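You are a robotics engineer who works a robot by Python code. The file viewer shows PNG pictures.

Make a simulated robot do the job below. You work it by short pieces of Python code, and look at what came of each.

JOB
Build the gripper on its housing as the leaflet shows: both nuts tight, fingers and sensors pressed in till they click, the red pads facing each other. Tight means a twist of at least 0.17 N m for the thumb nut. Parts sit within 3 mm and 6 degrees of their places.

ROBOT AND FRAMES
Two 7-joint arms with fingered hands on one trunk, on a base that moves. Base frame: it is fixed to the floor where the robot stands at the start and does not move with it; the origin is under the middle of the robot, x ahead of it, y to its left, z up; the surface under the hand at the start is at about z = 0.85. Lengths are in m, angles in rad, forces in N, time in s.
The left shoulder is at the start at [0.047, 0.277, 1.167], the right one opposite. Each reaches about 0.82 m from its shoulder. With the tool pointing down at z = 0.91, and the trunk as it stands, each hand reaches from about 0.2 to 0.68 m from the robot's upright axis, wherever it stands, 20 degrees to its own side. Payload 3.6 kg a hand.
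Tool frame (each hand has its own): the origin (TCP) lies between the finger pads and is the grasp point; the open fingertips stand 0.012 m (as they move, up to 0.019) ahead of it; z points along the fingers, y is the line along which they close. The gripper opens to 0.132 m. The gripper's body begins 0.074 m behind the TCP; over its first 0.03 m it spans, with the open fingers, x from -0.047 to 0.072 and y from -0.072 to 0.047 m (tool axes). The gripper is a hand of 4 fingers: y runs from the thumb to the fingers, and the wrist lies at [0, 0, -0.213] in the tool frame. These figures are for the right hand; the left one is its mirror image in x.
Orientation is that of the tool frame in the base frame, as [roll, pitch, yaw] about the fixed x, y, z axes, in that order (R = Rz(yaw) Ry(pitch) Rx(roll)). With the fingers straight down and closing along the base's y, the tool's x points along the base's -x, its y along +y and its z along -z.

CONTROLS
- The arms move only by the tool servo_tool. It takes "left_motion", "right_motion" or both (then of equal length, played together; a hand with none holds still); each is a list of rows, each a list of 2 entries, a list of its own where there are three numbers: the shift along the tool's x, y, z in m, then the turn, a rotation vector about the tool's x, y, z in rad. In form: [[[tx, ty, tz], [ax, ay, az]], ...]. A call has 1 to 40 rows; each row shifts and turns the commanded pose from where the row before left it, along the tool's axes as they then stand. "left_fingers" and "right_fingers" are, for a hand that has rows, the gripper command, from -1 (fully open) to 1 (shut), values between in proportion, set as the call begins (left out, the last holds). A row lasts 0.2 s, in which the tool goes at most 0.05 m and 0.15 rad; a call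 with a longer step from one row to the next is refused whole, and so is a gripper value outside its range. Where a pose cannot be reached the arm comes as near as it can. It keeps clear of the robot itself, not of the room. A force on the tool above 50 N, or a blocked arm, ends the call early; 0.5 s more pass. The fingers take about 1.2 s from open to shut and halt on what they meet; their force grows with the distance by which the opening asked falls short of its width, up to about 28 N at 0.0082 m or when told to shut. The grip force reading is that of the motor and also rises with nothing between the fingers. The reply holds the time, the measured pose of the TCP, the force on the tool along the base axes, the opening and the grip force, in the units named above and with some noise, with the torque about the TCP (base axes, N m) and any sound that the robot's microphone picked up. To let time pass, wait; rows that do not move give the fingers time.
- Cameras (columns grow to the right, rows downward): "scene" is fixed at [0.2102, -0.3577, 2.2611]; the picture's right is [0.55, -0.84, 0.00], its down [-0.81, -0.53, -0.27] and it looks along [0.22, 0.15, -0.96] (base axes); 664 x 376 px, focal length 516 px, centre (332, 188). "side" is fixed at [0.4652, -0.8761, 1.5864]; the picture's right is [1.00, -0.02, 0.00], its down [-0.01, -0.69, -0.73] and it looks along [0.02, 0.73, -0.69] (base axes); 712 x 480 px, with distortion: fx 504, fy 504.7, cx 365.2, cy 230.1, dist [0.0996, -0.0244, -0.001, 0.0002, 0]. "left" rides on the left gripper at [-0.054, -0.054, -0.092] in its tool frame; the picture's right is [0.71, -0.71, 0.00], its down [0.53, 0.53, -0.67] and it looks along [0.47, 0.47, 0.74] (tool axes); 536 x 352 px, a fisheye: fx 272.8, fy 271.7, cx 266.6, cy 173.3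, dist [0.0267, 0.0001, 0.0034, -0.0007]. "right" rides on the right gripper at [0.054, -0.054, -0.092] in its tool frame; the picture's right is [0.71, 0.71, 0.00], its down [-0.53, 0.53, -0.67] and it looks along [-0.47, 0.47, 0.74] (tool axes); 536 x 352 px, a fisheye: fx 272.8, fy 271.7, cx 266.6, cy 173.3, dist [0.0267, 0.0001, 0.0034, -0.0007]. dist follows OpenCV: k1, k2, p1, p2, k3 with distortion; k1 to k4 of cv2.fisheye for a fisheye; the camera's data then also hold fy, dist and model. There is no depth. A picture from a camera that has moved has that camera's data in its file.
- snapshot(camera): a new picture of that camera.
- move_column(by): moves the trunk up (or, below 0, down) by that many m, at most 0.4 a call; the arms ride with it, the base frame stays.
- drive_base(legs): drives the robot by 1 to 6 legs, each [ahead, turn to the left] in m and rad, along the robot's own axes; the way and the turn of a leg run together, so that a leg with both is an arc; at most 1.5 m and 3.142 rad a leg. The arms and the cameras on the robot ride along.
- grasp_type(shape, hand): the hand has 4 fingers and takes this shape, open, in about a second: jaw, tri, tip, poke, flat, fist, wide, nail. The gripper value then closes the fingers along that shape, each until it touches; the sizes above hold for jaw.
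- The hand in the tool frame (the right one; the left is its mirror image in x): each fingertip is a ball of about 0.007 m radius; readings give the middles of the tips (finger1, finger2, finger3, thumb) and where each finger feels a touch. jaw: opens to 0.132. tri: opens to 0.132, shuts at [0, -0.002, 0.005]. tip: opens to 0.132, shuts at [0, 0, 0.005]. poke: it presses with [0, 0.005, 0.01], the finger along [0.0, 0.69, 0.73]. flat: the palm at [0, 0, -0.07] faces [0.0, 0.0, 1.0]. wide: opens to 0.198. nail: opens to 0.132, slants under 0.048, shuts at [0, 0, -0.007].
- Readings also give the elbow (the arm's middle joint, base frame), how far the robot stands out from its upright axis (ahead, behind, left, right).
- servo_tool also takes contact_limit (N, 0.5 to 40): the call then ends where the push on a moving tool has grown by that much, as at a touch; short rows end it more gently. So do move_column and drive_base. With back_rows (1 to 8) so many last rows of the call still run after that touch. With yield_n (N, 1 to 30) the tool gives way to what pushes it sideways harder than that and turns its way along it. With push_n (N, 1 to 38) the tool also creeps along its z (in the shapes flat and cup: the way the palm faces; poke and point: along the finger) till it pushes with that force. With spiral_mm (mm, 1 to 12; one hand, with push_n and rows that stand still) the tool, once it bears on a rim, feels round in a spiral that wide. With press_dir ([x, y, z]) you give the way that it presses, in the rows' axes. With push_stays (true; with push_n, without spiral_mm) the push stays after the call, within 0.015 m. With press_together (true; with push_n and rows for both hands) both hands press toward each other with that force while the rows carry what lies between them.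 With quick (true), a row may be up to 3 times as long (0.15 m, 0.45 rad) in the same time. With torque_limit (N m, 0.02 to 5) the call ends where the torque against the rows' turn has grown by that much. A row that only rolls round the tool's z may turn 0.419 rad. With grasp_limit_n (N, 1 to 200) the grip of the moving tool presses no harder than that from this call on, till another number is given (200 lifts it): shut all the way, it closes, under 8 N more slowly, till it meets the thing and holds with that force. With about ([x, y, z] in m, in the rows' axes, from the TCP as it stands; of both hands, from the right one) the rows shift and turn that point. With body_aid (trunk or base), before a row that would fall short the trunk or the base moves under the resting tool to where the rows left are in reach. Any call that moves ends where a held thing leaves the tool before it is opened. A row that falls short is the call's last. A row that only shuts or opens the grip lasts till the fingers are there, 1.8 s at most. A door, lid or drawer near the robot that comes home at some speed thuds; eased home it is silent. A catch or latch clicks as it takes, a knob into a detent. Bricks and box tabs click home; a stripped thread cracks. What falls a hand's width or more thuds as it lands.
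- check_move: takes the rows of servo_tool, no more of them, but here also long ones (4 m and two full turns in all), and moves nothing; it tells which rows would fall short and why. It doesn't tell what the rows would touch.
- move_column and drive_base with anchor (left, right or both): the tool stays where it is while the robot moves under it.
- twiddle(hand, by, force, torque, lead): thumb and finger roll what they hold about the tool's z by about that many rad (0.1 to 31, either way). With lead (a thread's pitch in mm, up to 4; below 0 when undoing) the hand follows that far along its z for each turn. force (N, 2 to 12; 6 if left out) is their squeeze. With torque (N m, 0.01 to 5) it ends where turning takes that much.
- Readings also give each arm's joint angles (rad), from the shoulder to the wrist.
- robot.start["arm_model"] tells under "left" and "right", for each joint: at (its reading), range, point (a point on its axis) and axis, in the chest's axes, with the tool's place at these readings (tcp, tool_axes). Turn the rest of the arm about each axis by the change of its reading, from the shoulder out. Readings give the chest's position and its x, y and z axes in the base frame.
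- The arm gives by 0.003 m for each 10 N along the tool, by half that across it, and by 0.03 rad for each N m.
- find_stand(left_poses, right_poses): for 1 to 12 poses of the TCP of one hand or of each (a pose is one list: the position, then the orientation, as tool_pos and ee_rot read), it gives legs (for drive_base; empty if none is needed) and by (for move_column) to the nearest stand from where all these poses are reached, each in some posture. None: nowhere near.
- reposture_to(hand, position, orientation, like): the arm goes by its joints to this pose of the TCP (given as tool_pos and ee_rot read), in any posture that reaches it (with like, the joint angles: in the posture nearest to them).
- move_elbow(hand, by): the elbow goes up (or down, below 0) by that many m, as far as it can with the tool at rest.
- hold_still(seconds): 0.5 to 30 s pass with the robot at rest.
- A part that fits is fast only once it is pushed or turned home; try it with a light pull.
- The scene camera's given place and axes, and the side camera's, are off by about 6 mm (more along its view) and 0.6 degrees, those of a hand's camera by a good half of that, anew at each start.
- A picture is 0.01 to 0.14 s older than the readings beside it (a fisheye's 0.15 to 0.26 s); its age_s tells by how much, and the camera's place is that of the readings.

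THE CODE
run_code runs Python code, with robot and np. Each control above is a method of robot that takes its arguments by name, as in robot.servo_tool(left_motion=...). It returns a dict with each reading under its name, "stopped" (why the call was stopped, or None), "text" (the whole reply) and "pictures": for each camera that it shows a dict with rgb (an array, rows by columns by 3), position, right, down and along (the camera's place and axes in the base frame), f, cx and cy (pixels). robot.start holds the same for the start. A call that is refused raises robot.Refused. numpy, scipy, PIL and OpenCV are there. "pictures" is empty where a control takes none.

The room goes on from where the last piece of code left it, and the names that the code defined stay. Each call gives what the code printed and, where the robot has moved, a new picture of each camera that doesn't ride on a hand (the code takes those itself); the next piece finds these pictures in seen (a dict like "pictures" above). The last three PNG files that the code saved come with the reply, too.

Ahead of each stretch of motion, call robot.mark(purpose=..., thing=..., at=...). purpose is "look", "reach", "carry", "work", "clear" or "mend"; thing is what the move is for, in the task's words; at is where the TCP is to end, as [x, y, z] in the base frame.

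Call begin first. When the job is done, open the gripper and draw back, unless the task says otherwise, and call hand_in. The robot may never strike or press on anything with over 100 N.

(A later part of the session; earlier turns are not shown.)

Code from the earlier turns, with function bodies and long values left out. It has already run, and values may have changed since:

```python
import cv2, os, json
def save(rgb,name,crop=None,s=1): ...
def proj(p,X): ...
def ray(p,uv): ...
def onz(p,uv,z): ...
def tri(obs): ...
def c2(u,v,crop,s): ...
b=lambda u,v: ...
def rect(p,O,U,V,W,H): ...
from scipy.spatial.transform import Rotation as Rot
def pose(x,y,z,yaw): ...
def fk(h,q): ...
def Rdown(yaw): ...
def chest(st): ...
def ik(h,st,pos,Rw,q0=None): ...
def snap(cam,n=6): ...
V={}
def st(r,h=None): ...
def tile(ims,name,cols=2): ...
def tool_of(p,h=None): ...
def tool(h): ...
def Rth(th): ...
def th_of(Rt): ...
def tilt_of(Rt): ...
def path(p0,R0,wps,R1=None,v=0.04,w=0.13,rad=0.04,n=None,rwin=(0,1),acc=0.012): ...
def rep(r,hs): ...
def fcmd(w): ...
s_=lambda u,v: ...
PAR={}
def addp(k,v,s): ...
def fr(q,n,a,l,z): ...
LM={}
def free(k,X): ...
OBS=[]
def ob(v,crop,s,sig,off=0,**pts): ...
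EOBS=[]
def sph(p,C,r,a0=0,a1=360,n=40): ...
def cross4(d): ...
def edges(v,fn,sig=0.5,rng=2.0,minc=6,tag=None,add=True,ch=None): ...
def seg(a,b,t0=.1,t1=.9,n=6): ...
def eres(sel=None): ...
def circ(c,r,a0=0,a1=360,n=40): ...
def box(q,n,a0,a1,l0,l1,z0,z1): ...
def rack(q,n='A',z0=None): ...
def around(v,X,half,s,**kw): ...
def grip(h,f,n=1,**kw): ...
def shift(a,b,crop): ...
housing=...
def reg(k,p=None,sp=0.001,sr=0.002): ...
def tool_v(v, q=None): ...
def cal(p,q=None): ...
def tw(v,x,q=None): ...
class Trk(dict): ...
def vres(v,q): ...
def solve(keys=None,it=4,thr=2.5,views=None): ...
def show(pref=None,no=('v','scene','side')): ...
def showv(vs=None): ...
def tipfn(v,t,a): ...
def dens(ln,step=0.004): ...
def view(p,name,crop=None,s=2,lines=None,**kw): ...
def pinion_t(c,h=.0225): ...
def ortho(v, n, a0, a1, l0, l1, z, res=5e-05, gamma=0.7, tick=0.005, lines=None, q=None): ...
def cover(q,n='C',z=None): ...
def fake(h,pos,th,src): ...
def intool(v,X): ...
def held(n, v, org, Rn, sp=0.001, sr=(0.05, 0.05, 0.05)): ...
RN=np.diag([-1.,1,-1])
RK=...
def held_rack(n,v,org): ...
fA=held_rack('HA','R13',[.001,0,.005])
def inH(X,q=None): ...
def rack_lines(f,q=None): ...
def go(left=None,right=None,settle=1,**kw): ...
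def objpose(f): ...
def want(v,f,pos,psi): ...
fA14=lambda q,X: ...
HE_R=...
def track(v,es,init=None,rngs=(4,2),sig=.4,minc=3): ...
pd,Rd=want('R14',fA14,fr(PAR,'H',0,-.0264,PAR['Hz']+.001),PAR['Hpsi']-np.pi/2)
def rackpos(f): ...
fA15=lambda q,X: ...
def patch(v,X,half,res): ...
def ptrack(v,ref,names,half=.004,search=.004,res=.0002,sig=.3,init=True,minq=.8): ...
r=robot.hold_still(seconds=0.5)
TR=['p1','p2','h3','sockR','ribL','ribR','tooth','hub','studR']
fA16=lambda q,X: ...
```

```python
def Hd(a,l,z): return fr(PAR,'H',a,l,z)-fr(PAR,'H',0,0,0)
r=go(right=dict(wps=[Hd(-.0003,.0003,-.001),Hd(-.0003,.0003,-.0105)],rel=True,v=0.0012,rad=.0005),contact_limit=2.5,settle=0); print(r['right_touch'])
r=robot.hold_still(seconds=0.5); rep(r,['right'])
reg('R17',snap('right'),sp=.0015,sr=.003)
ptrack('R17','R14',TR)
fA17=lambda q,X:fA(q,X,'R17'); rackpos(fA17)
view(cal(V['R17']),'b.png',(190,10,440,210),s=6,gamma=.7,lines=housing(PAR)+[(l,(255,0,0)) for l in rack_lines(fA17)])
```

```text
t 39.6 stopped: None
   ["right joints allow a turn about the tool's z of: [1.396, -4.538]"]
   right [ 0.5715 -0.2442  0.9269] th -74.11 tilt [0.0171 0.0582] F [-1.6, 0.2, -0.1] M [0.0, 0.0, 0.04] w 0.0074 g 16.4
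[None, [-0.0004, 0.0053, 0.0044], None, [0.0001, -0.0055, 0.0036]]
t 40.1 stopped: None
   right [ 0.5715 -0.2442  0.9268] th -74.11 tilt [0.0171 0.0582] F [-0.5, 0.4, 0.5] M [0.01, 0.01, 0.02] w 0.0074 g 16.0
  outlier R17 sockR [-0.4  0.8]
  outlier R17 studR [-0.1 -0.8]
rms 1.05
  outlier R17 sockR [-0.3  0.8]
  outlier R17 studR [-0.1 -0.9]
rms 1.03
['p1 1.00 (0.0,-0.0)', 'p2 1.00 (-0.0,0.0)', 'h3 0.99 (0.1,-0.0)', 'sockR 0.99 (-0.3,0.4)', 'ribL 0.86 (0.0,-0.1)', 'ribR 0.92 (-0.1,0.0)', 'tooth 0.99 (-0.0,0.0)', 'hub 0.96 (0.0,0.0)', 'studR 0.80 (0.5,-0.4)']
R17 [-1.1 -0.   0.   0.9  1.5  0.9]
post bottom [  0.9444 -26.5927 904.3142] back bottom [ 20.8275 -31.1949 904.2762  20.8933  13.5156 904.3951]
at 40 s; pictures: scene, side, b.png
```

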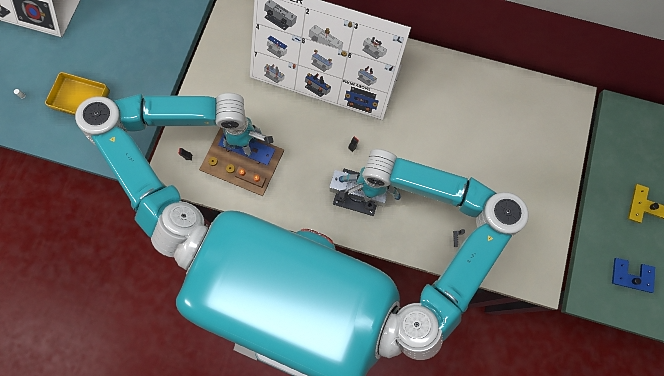

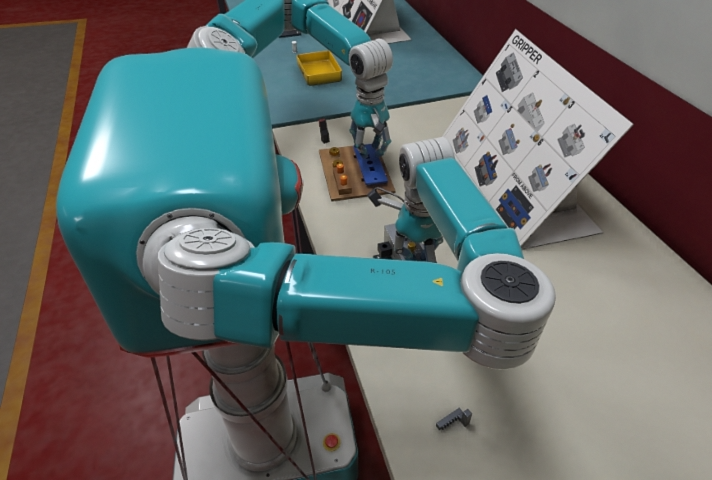

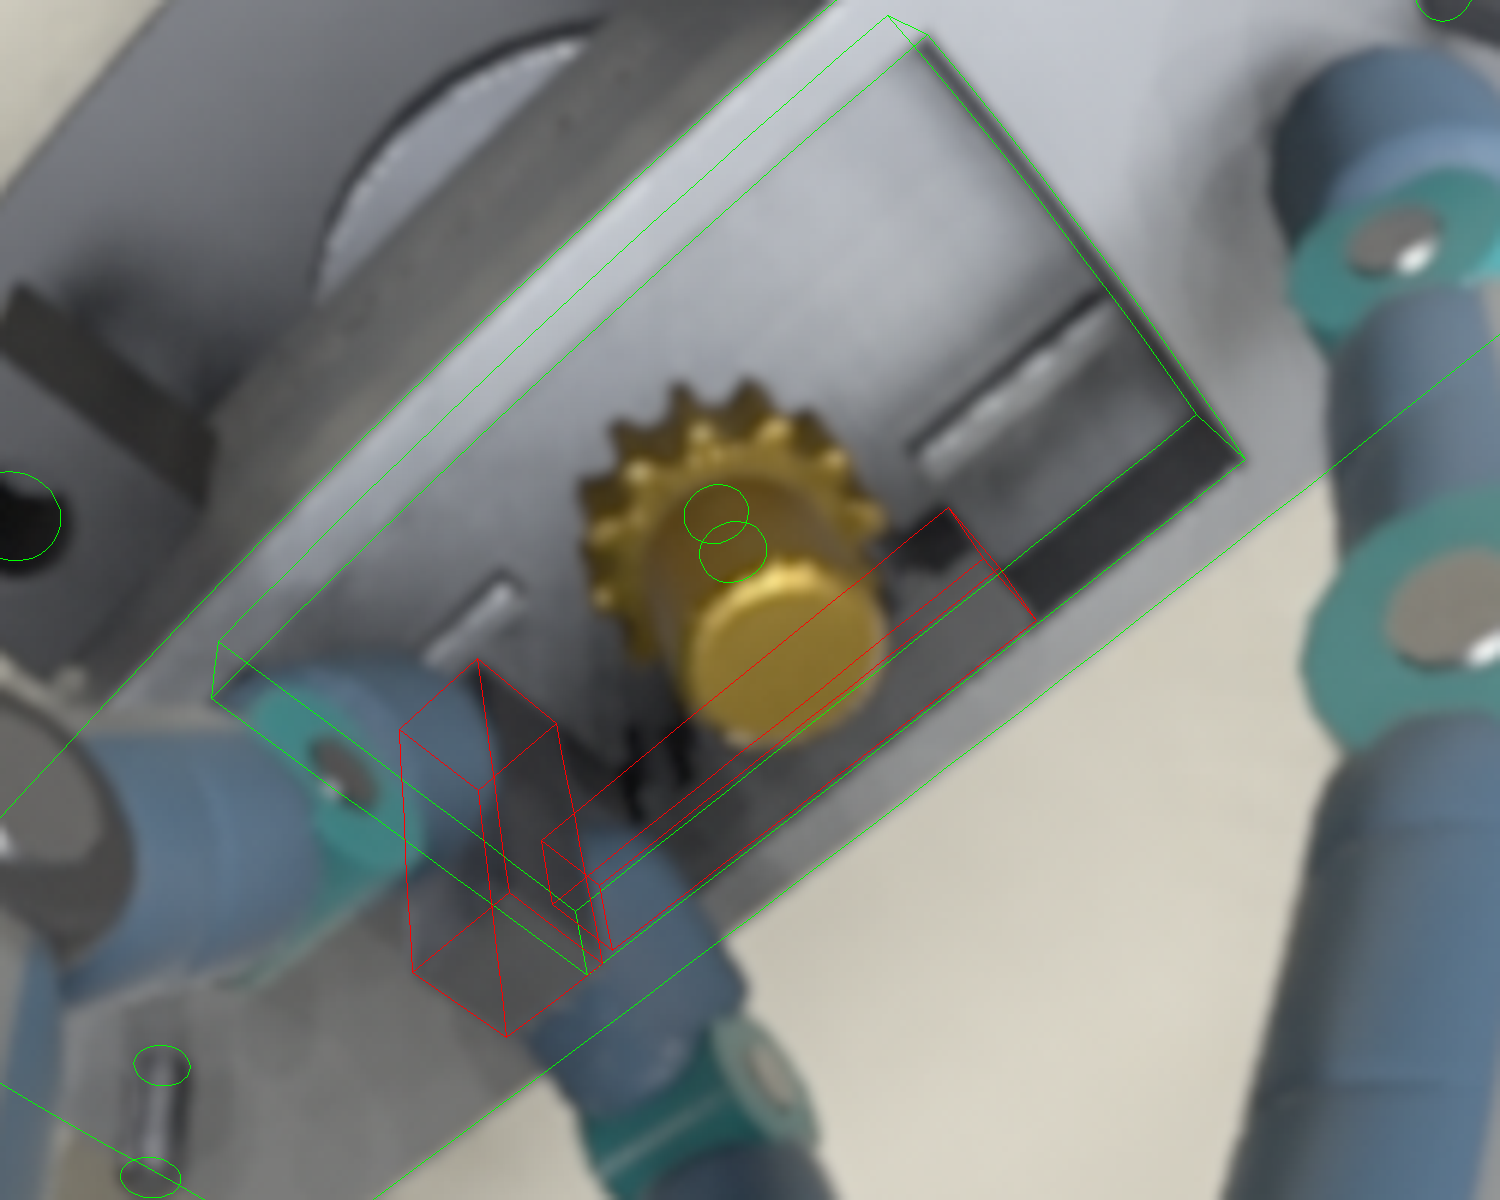

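```python
robot.mark(purpose='clear',thing='first rack',at=[0.5715,-0.2442,0.97])
r=grip('right',fcmd(0.02),n=3)
reg('R18',snap('right'),sp=.0015,sr=.003)
for k in ('t0','t1','t2','r0','r1','r2'): PAR['vR18_'+k]=PAR['vR17_'+k]
view(cal(V['R18']),'a.png',(190,10,440,210),s=5,gamma=.7)
addp('Bx',.620,.01); addp('By',-.517,.01); addp('Bpsi',np.radians(31.5),.1)
def onframe(n): return lambda q,X:fr(q,n,np.asarray(X,float)[...,0],np.asarray(X,float)[...,1],np.asarray(X,float)[...,2]+q['tabz'])
fB=onframe('B')
for k,g_ in RK.items(): LM['B'+k]=lambda q,g_=g_:fB(q,g_(q))
LM['Bpost']=lambda q:fr(q,'B',0,0,q['postz'])
ob('D0',(410,310),9,.5,Bpost=(520,922),Bcorner=(445,878),Bend=(236,1020),Bb4=(503,1050))
ob('S0',(390,185),12,.6,Bpost=(877,555),Bcorner=(757,552),Bend=(768,744))
solve(keys=['Bx','By','Bpsi'],views=['D0','S0']); show('B')
X=fB(PAR,[-.015,.01,.01])
tile([around(v,X,30,12,lines=rack_lines(fB)) for v in ('D0','S0','R13','R2')],'b.png')
```

```text
t 42.0 stopped: None
   ["right joints allow a turn about the tool's z of: [1.396, -4.538]"]
   right [ 0.5711 -0.2451  0.9272] th -74.07 tilt [0.0177 0.0609] F [0.5, -1.0, 3.1] M [0.0, -0.06, -0.02] w 0.0205 g 0.1
   tips [[0.0967, 0.0003, -0.0108], [-0.0002, 0.0182, 0.006], [-0.0963, 0.0005, -0.0093], [0.0002, -0.0163, 0.0053]] {'right_touch': [None, [-0.0045, 0.0173, 0.013], None, None]}
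rms 0.63
Bx 620.5±0.4; By -518.0±0.4; Bpsi 568.3±16.9
at 42 s; pictures: scene, side, a.png, b.png
```

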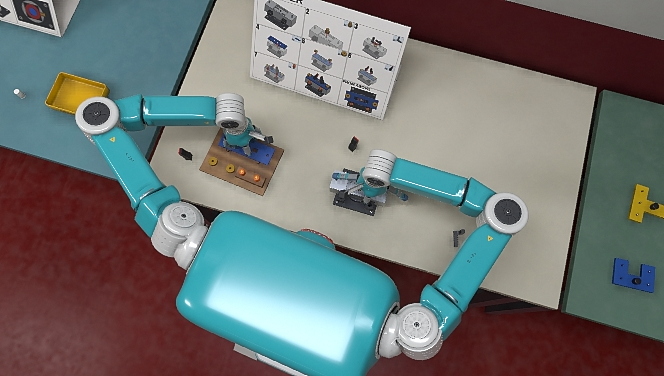

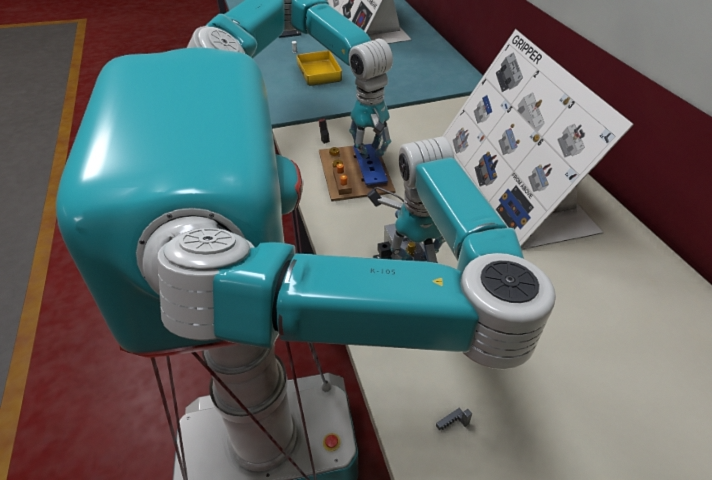

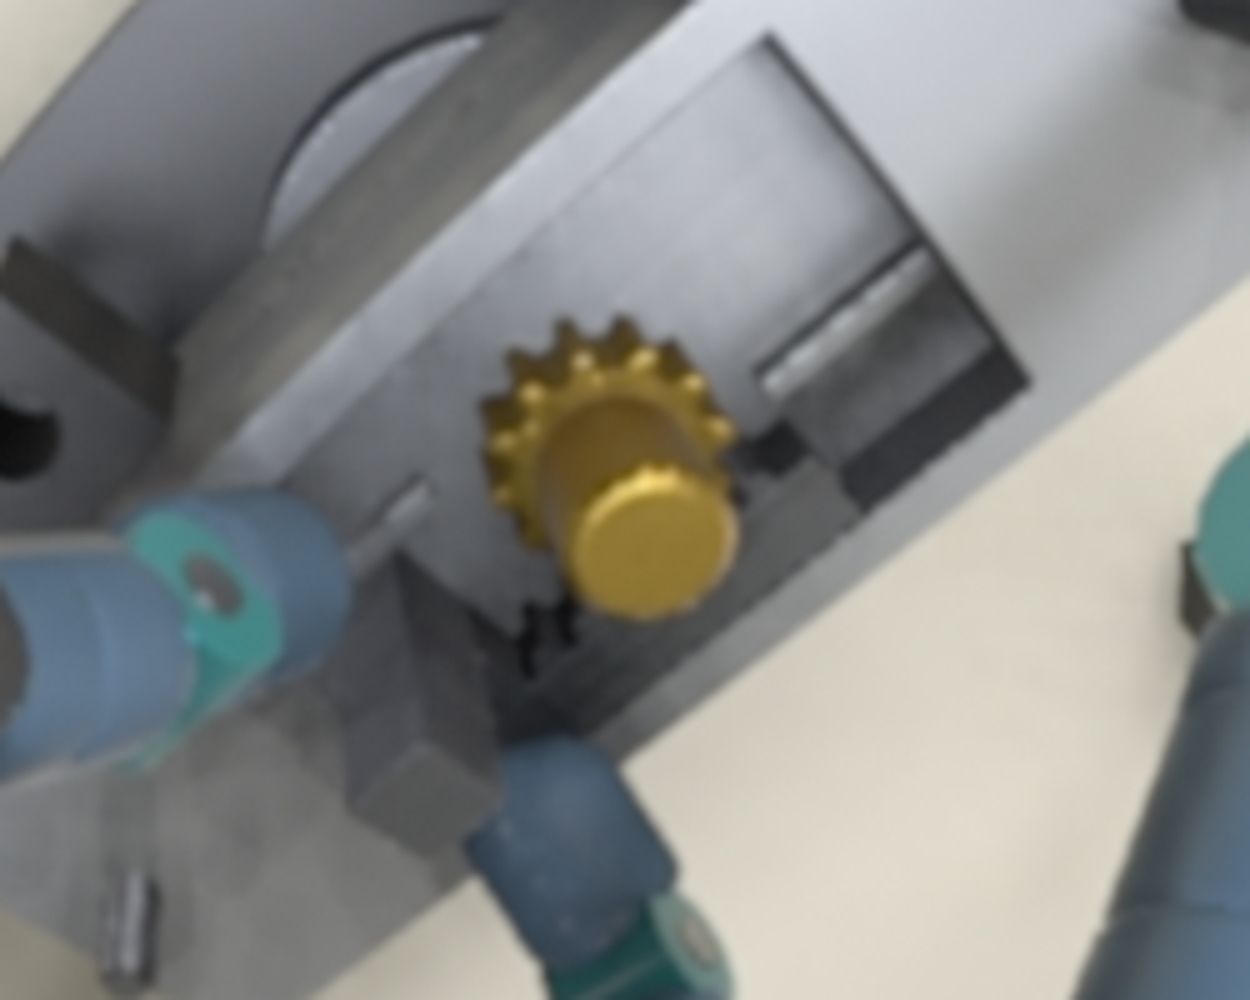

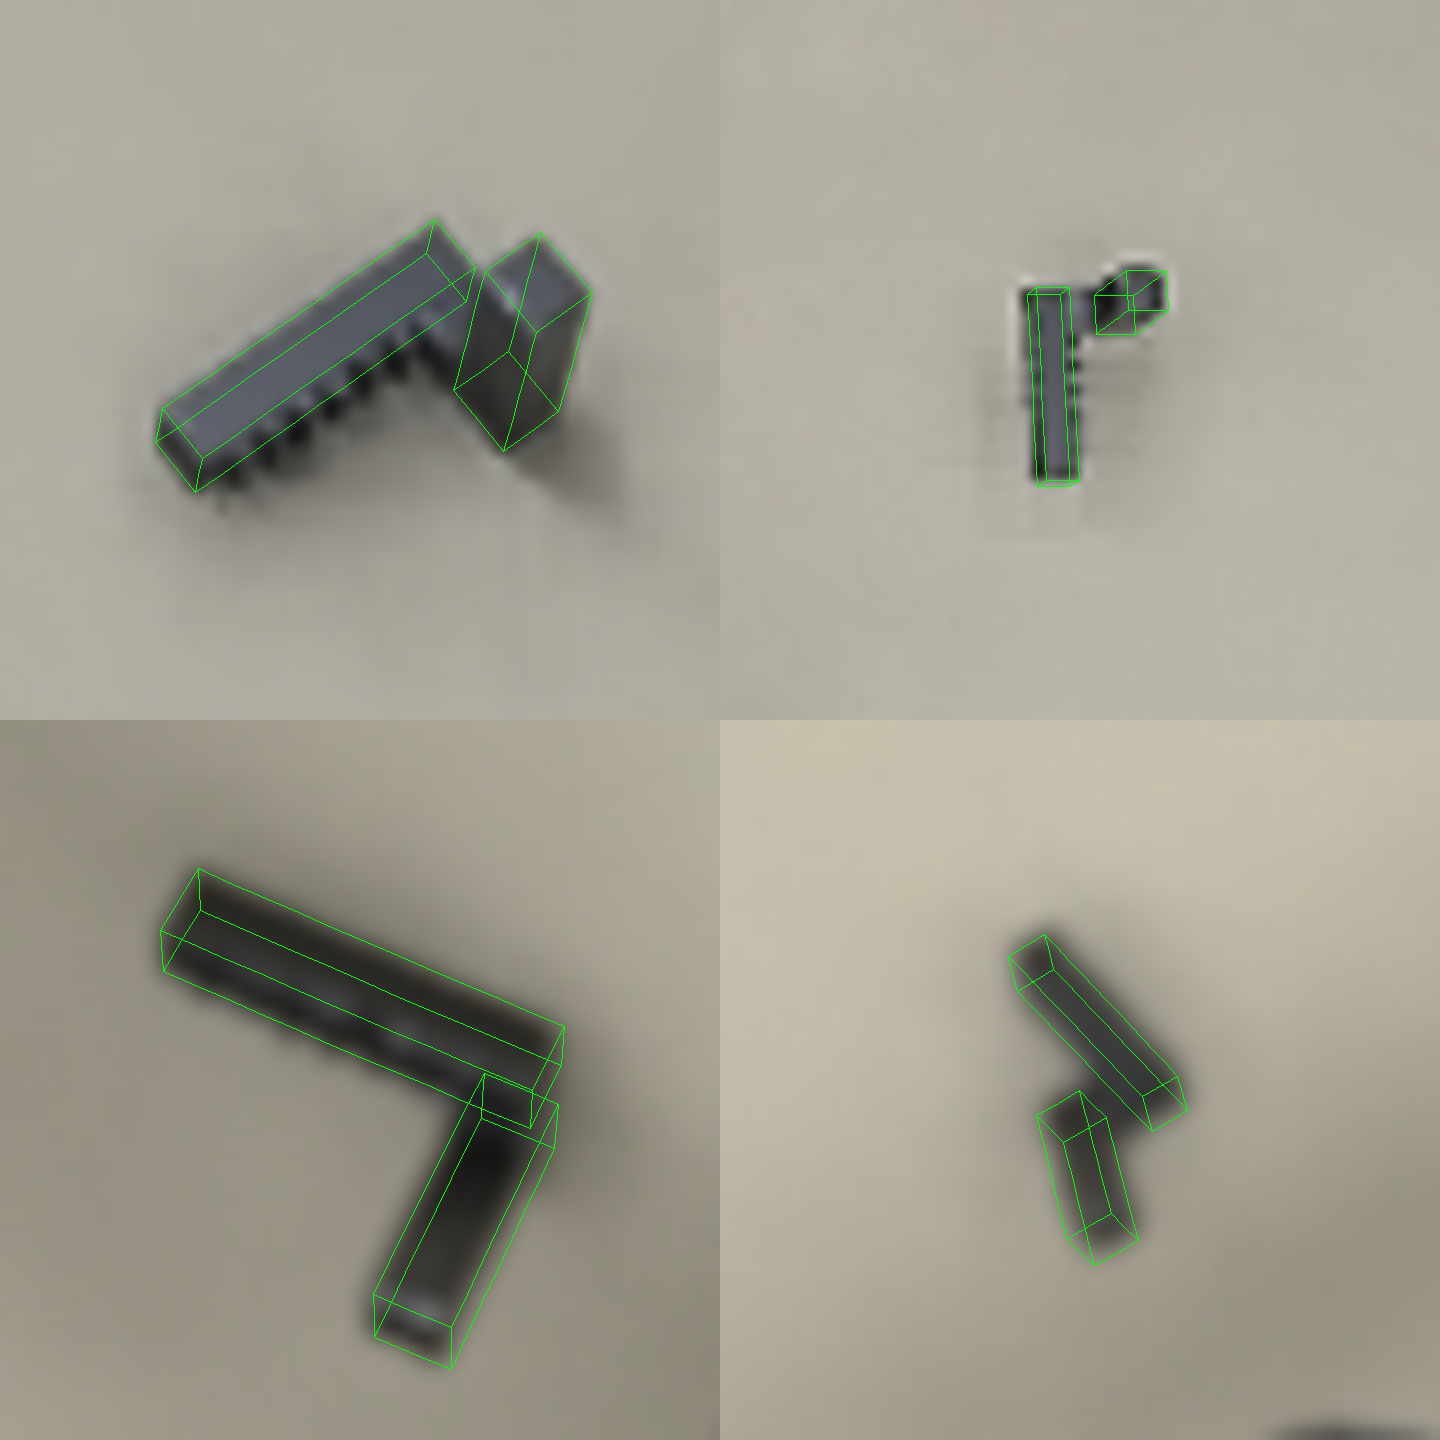

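```python
pr=tool('right')[0]; T2=fr(PAR,'B',0,0,0.897)
sp=dict(wps=[[pr[0],pr[1],0.972],[T2[0],T2[1],0.965],T2],R=Rth(PAR['Bpsi']),rad=0.03,rwin=(0.1,0.93),w=0.14)
c=go(right=sp,check=True); print(c)
if c.startswith('every row'):
    robot.mark(purpose='reach',thing='second rack',at=list(fr(PAR,'B',0,0,0.877)))
    r=go(right=sp,settle=3)
    reg('R19',snap('right'),sp=.0012)
    view(cal(V['R19']),'b.png',(200,30,390,180),s=7,lines=rack_lines(fB),gamma=.7)
```

```text
every row is in reach
right fingertips at the last pose, as now bent (base frame): [[0.538, -0.57, 0.906], [0.61, -0.503, 0.89], [0.701, -0.466, 0.905], [0.628, -0.531, 0.891]]
t 46.8 stopped: None
   ["right joints allow a turn about the tool's z of: [3.84, -1.92]"]
   right [ 0.6187 -0.5185  0.8975] th 32.53 tilt [-0.0035 -0.    ] F [0.5, 0.4, 1.0] M [0.02, -0.02, 0.02] w 0.0203 g 0.1
at 47 s; pictures: scene, side, b.png
```

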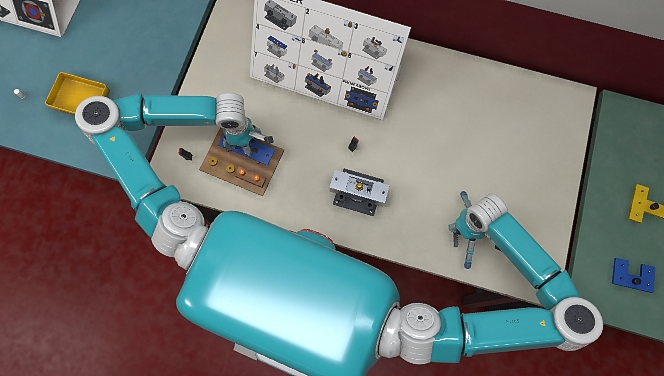

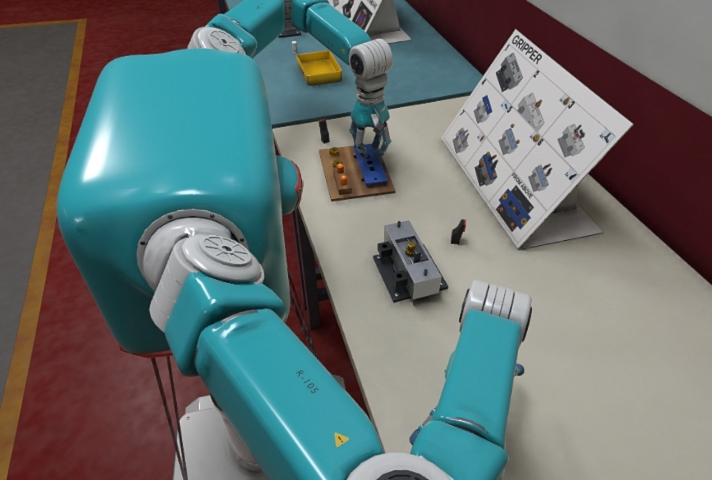

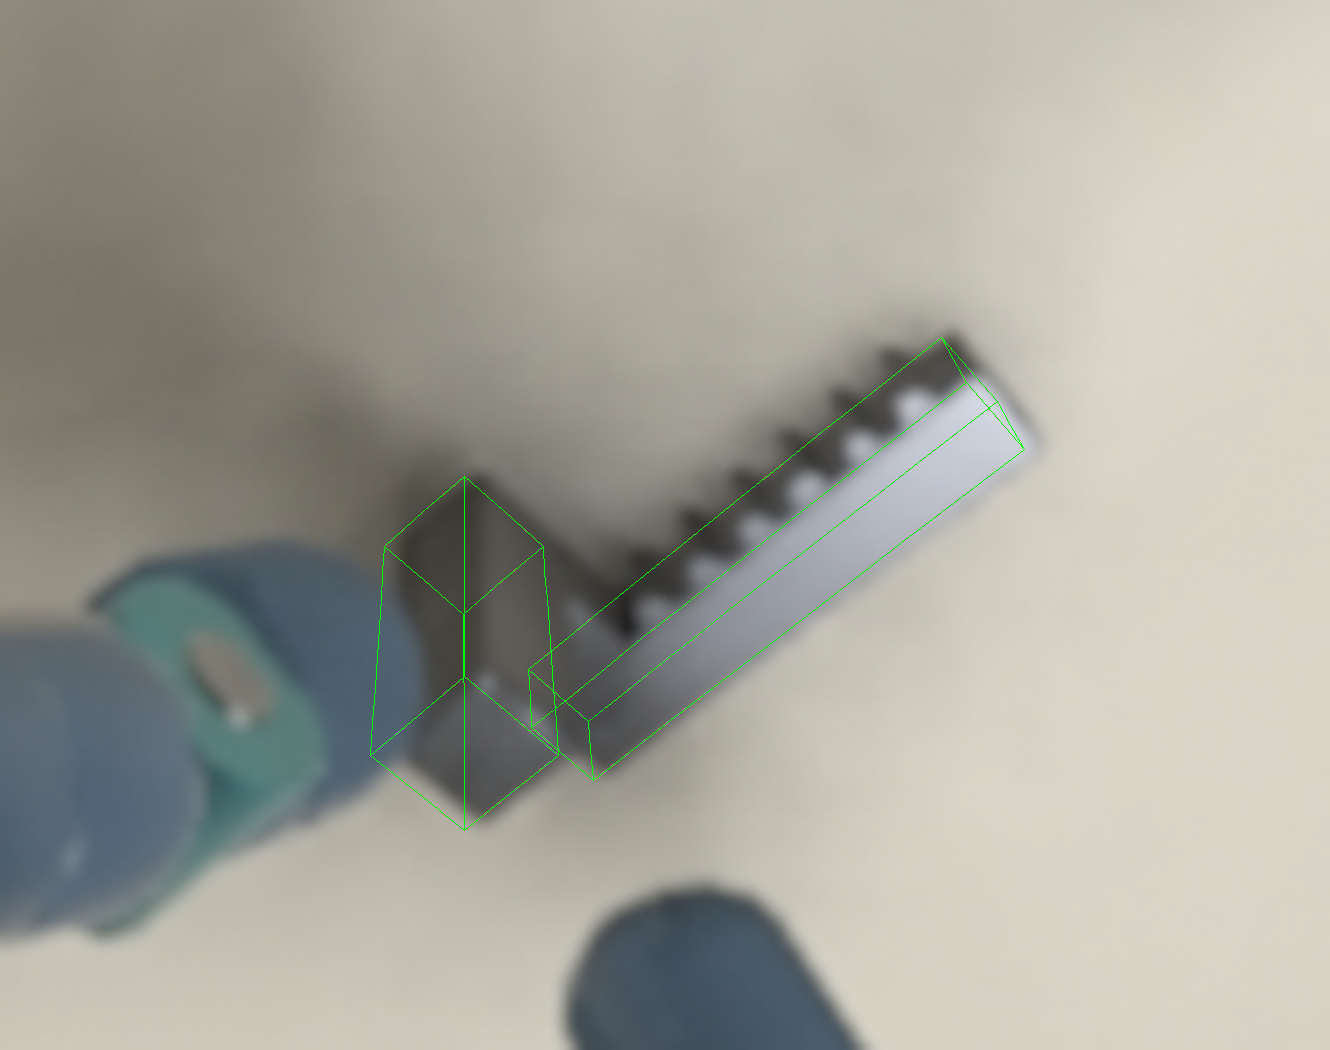

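```python
ob('R19',(200,30),7,.45,Bb4=(478,469),Bp4=(481,674),Bp2=(482,827),Bcorner=(607,780),Bend=(1043,447),Bendrb=(954,329))
solve(keys=['Bx','By','Bpsi']+[k for k in PAR if k.startswith('vR19_')],views=['D0','S0','R19'])
for e in [('Bcorner','Bend',.05,.95,8),('Bp2','Bp1',.2,.8,3),('Bp2','Bp3',.2,.7,3),('Bb4','Bb1',.2,.9,3)]: edges('R19',seg(*e),sig=.4,rng=2,tag=e[:2],minc=3)
solve(keys=['Bx','By','Bpsi']+[k for k in PAR if k.startswith('vR19_')],views=['D0','S0','R19']); show('B'); showv(['R19']); print(intool('R19',LM['Bpost'](PAR)))
pd=fr(PAR,'B',-.0005,0,0.8765)
r=go(right=dict(view='R19',wps=[pd+[0,0,.012],pd],R=Rth(PAR['Bpsi']),v=0.008,rad=.005,rwin=(0,.5)),settle=0)
r=grip('right',1.0,grasp_limit_n=16)
reg('R20',snap('right'),sp=.0012)
view(cal(V['R20']),'b.png',(200,60,400,210),s=7,lines=rack_lines(fB),gamma=.7)
```

```text
rms 0.61
rms 0.72
Bx 620.3±0.4; By -518.1±0.4; Bpsi 564.7±4.4
R19 [ 1.2  0.3 -0.4  0.4 -0.4  0. ]
[-0.0005 -0.0002  0.0174]
t 47.9 stopped: None
   ["right joints allow a turn about the tool's z of: [3.84, -1.92]"]
   right [ 0.619  -0.5185  0.8771] th 32.50 tilt [-0.0026 -0.0091] F [1.4, 0.0, -0.3] M [0.0, 0.05, 0.06] w 0.0203 g 0.0
t 49.0 stopped: None
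   ["right joints allow a turn about the tool's z of: [3.84, -1.92]"]
   right [ 0.619  -0.5184  0.8772] th 32.48 tilt [-0.0023 -0.0087] F [-0.2, 0.4, 0.2] M [-0.01, 0.02, 0.04] w 0.0049 g 16.1
   tips [[0.092, -0.0006, -0.0063], [-0.0003, 0.0088, 0.0051], [-0.093, 0.0, -0.0075], [0.0, -0.0088, 0.0042]] {'right_touch': [None, [0.0001, 0.0056, 0.005], None, [0.0001, -0.0047, 0.0056]]}
at 49 s; pictures: scene, side, b.png
```

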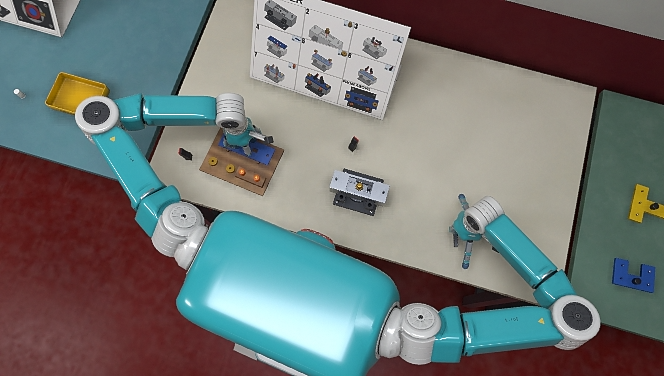

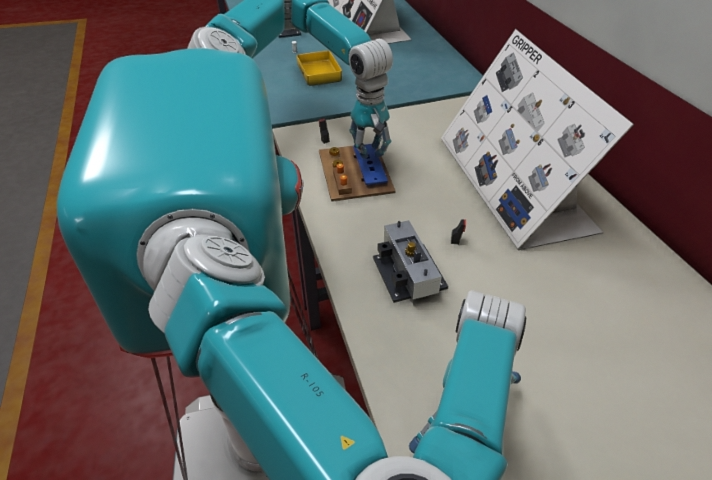

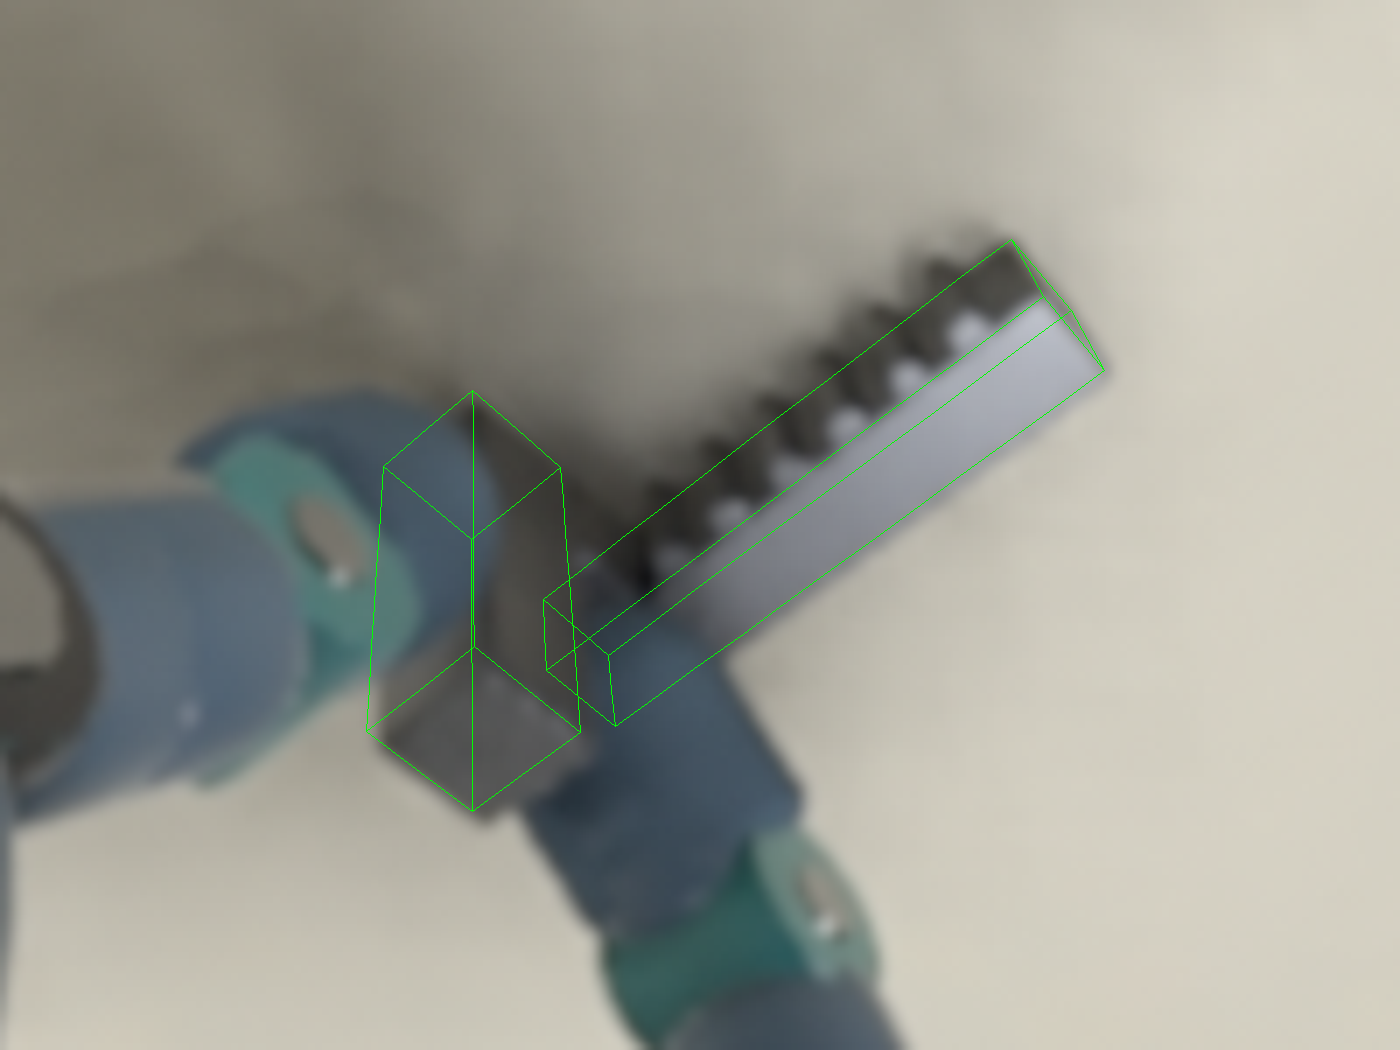

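```python
pr=tool('right')[0]
Rd=Rth(PAR['Hpsi']+np.pi/2)@Rot.from_rotvec([-0.025,0.04,0.008]).as_matrix()
T1=fr(PAR,'H',0,.0264,0.933)-Rd@np.array([0,0,.027])
sp=dict(wps=[[pr[0],pr[1],0.985],[T1[0],T1[1],0.985],T1],R=Rd,rad=0.04,rwin=(0.1,0.9),v=0.035)
c=go(right=sp,check=True); print(c)
if c.startswith('every row'):
    robot.mark(purpose='carry',thing='second rack',at=list(fr(PAR,'H',0,.0264,0.933)))
    r=go(right=sp,settle=3); print(r['right_touch'],r['right_fingertips'],r['right_joint angles'])
    reg('R21',snap('right'),sp=.0012)
    view(cal(V['R21']),'a.png',s=3,lines=housing(PAR),gamma=.8); view(cal(V['R21']),'b.png',(190,0,440,200),s=6,gamma=.6,grid=10)
```

```text
every row is in reach
right fingertips at the last pose, as now bent (base frame): [[0.582, -0.279, 0.969], [0.547, -0.194, 0.955], [0.53, -0.102, 0.963], [0.565, -0.189, 0.954]]
t 53.0 stopped: None
   ["right joints allow a turn about the tool's z of: [4.538, -1.396]"]
   right [ 0.5566 -0.1906  0.9613] th 106.08 tilt [-0.0096 -0.0374] F [0.0, -0.4, -0.2] M [0.0, 0.02, -0.01] w 0.0053 g 16.4
[None, [0.0003, 0.0046, 0.005], None, [-0.0002, -0.0052, 0.0051]] [[0.0759, 0.0, 0.0048], [-0.0003, 0.0088, 0.0051], [-0.0827, 0.0003, 0.0008], [0.0, -0.0088, 0.0042]] [1.546, 0.431, -1.237, 1.81, 1.585, -1.635, -1.566]
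at 53 s; pictures: scene, side, a.png, b.png
```

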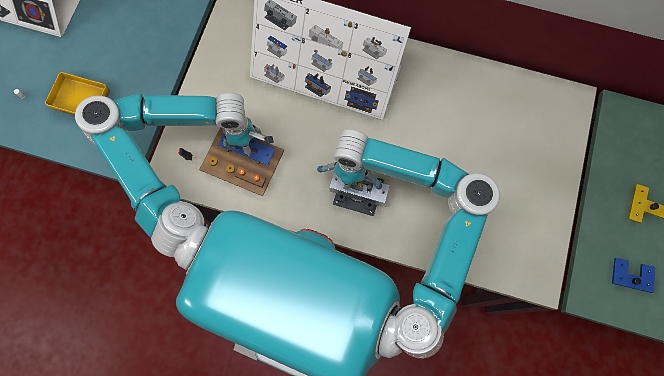

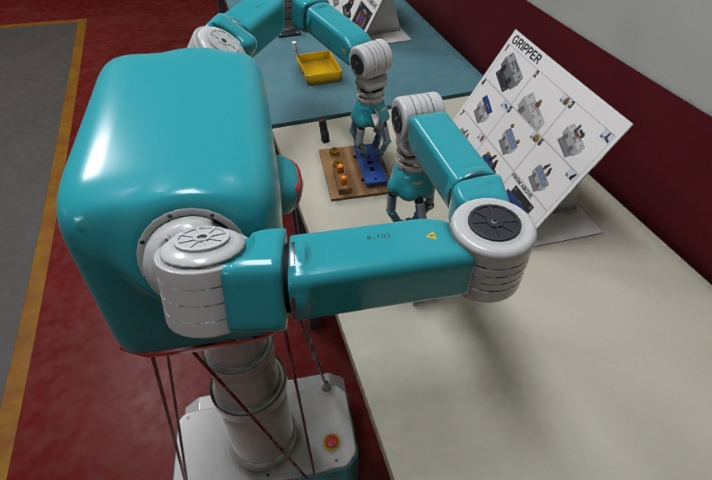

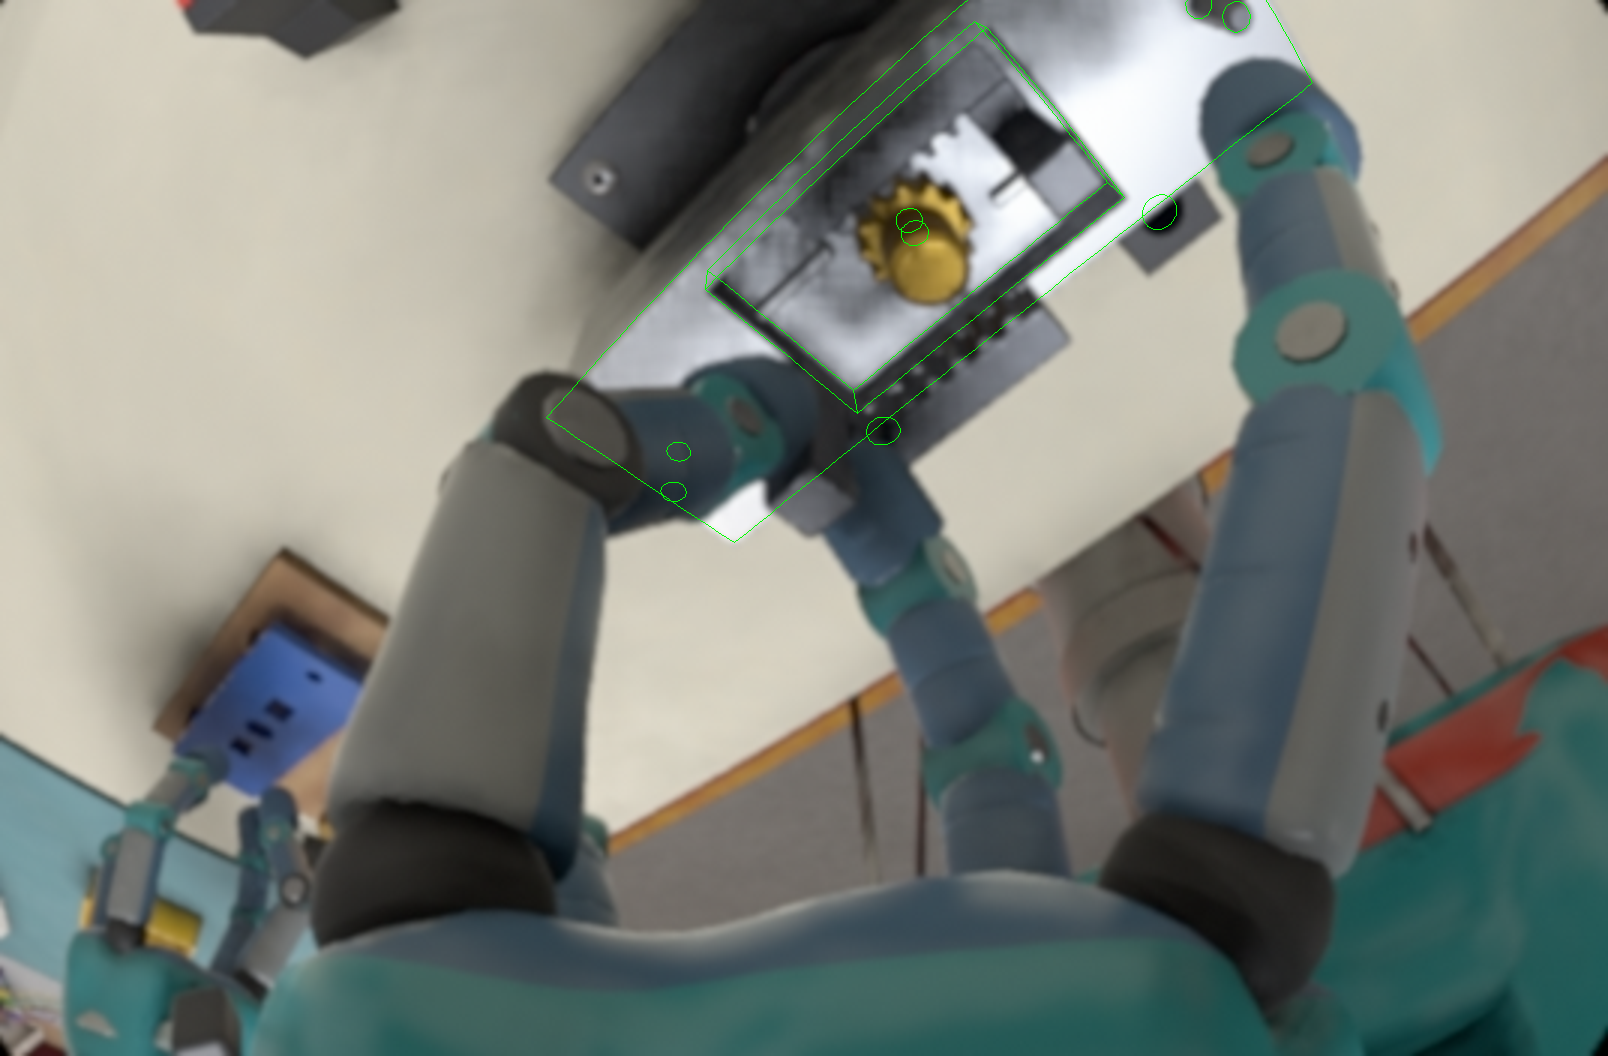

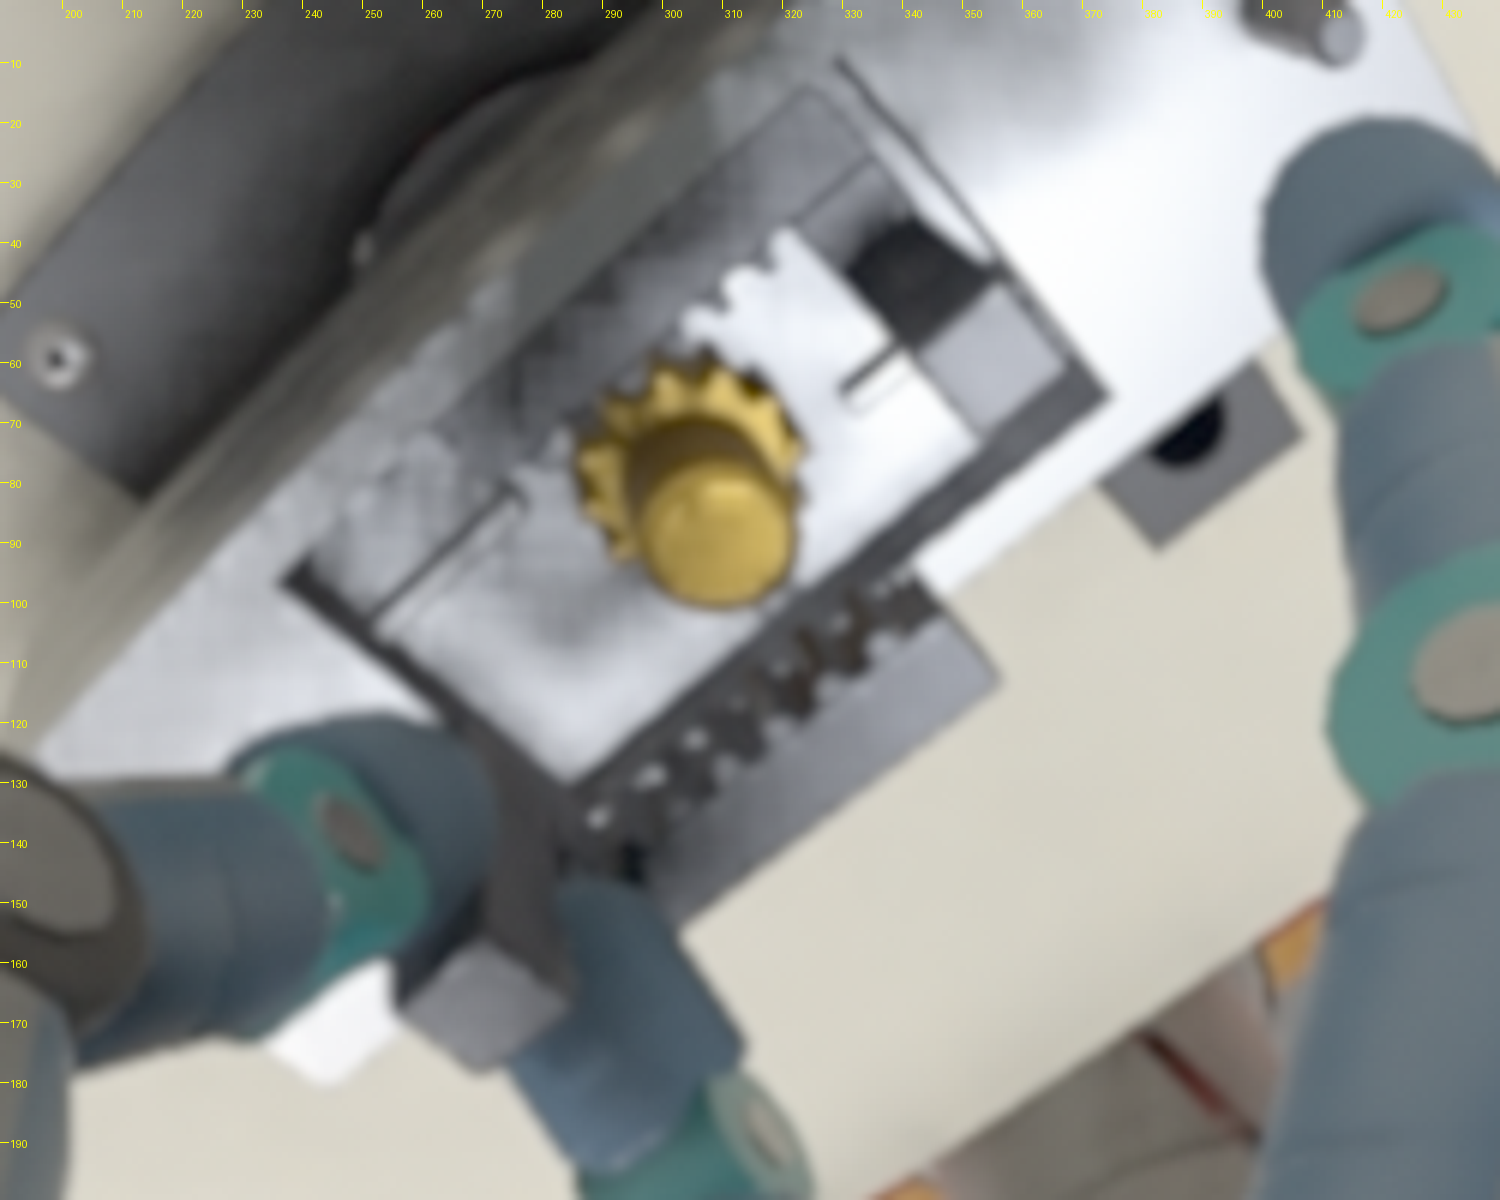

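```python
GRIPH2=0.0226
def held_rack2(n,v,org,gh):
    f0=held(n,v,org,RN,sp=(.001,.0004,.0008)); f=lambda q,X,v=v:f0(q,np.asarray(X,float)-[0,0,gh],v)
    for k,g_ in RK.items(): LM[n+k]=lambda q,g_=g_:f(q,g_(q))
    return f
fB2=held_rack2('HB','R21',[-.0005,0,.004],GRIPH2)
addp('r1a',0,.002); addp('r1l',-.0264,.003); addp('r1psi',0,.02)
def f1(q,X):
    X=np.asarray(X,float); c,s=np.cos(q['r1psi']-np.pi/2),np.sin(q['r1psi']-np.pi/2)
    return fr(q,'H',q['r1a']+c*X[...,0]-s*X[...,1],q['r1l']+s*X[...,0]+c*X[...,1],q['pz']+X[...,2])
for k,g_ in RK.items(): LM['r1'+k]=lambda q,g_=g_:f1(q,g_(q))
ob('R21',(190,0),6,.45,p2=(277,583),p4=(1114,396),p3=(838,57),h1=(326,1088),hub=(715,533),sockRc=(1307,434),studR=(1335,35),r1p2=(1000,280),r1p3=(1067,364),r1p4=(981,440),r1p1=(912,357),r1corner=(806,84),
   HBend=(1003,680),HBp3=(392,1010),HBp4=(484,938),HBp1=(574,1002),HBp2=(481,1080))
ob('R21',(0,0),3,.7,b2=(549,179),covR=(314,677),winR=(279,711),covc=(260,729),winL=(241,746))
# first rack, seated, as seen when let go; rack held at the floor
ob('R18',(190,10),5,.45,p1=(769,32),p2=(1032,382),hub=(655,543),r1end=(864,513),r1b4=(400,553),r1p4=(420,738),r1p3=(346,803),r1p1=(505,800),r1p2=(428,862),studR=(126,975))
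solve(it=2)
for e in [('h2','h3',.1,.4,6),('h1','h4',.02,.12,3),('h1','h4',.55,.68,3),('p4','p1',.05,.35,5),('p2','p1',.05,.45,5),('b2','b3',.05,.3,4),('HBcorner','HBend',.25,.95,8),('HBend','HBendr',.2,.9,3)]: edges('R21',seg(*e),sig=.4,rng=2,tag=e[:2],minc=3)
for e in [('h1','h4',.35,.65,8),('h2','h3',.2,.5,8),('p2','p3',.03,.25,4)]: edges('R18',seg(*e),sig=.4,rng=2,tag=e[:2],minc=3)
solve(it=3); show(('H','p','right','r1','bar','tabz','hub')); showv(['R18','R21']); eres(['R21','R18'])
rackpos(fB2)
view(cal(V['R21']),'b.png',(190,0,440,200),s=6,gamma=.7,lines=housing(PAR)+[(l,(255,0,0)) for l in rack_lines(fB2)+rack_lines(f1)])
tile([ortho('R21','H',-.015,.015,-.015,.015,PAR['pz']+.008),ortho('R18','H',-.015,.015,-.015,.015,PAR['pz']+.008)],'a.png')
```

```text
outlier L7 t3 [ 1.1 -2. ]
  outlier R13 HAp4 [ 0.2 -1.3]
  outlier R14 hub [-1.5  0.3]
  outlier R17 studR [-0.  -0.8]
  outlier R18 hub [-1.5 -0.3]
  outlier R18 r1p4 [1.3 0.5]
rms 0.73
  outlier L7 t3 [ 1.2 -1.9]
  outlier R13 HAp4 [ 0.2 -1.3]
  outlier R14 hub [-1.5  0.2]
  outlier R17 studR [-0.  -0.8]
  outlier R18 hub [-1.6 -0.1]
  outlier R18 r1p4 [1.2 0.5]
rms 0.73
right_t0 -1.9±0.3; right_r0 3.6±1.5; right_t1 0.7±0.4; right_r1 -3.1±1.4; right_t2 3.8±0.5; right_r2 2.1±1.4; Hx 562.4±0.3; Hy -217.6±0.3; Hpsi 291.0±1.6; Hz 913.9±0.6; HW 52.1±0.1; HL 155.7±0.3; pW 40.8±0.1; pL 67.9±0.1; pinz 911.8±0.7; pz 905.0±0.6; ps 9.1±0.1; postz 879.5±0.6; barz 858.2±0.7; barn 19.8±0.2; barl 39.9±0.2; tabz 849.4±0.6; pinion_x 598.9±0.7; pinion_y 116.0±0.7; pinion_z 871.4±1.1; hubz 926.6±0.6; HA_t0 0.9±0.3; HA_r0 35.4±6.8; HA_t1 0.4±0.3; HA_r1 -44.7±9.1; HA_t2 4.1±0.6; HA_r2 -15.2±7.3; HB_t0 -0.8±0.3; HB_r0 21.6±7.1; HB_t1 0.2±0.3; HB_r1 -36.1±10.8; HB_t2 3.3±0.5; HB_r2 -5.6±7.8; r1a 0.6±0.1; r1l -26.1±0.1; r1psi 8.8±5.5
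R18 [-0.7  1.2  0.4 -1.7  3.3  1.1]
R21 [ 0.3  0.2 -0.4 -1.5  0.  -0.2]
R21 ('h2', 'h3') [-0.2 -0.1 -0.1  0.1 -0.1 -0. ]
R21 ('h1', 'h4') [0.3 0.5]
R21 ('h1', 'h4') [ 0.3 -0.1]
R21 ('p4', 'p1') [0.3 0.1 0.1 0.2 0.1]
R21 ('p2', 'p1') [-0.1 -0.1  0.   0.   0. ]
R21 ('b2', 'b3') [0.1 0.2 0.1 0.1]
R21 ('HBcorner', 'HBend') [-0.1  0.1  0.  -0.1  0.1 -0.1 -0.1 -0.1]
R21 ('HBend', 'HBendr') [ 0.1 -0.3 -0.3]
R18 ('h1', 'h4') [-0.3 -0.1 -0.  -0.1  0.1  0.1 -0.  -0.2]
R18 ('h2', 'h3') [0.1 0.1 0.1 0.1 0.1 0.1 0.1 0.2]
R18 ('p2', 'p3') [-0.1  0.1 -0.2  0.2]
post bottom [  2.3183  28.3611 934.9382] back bottom [-17.4165  33.0095 934.9146 -17.6207 -11.4336 934.854 ]
at 53 s; pictures: b.png, a.png
```

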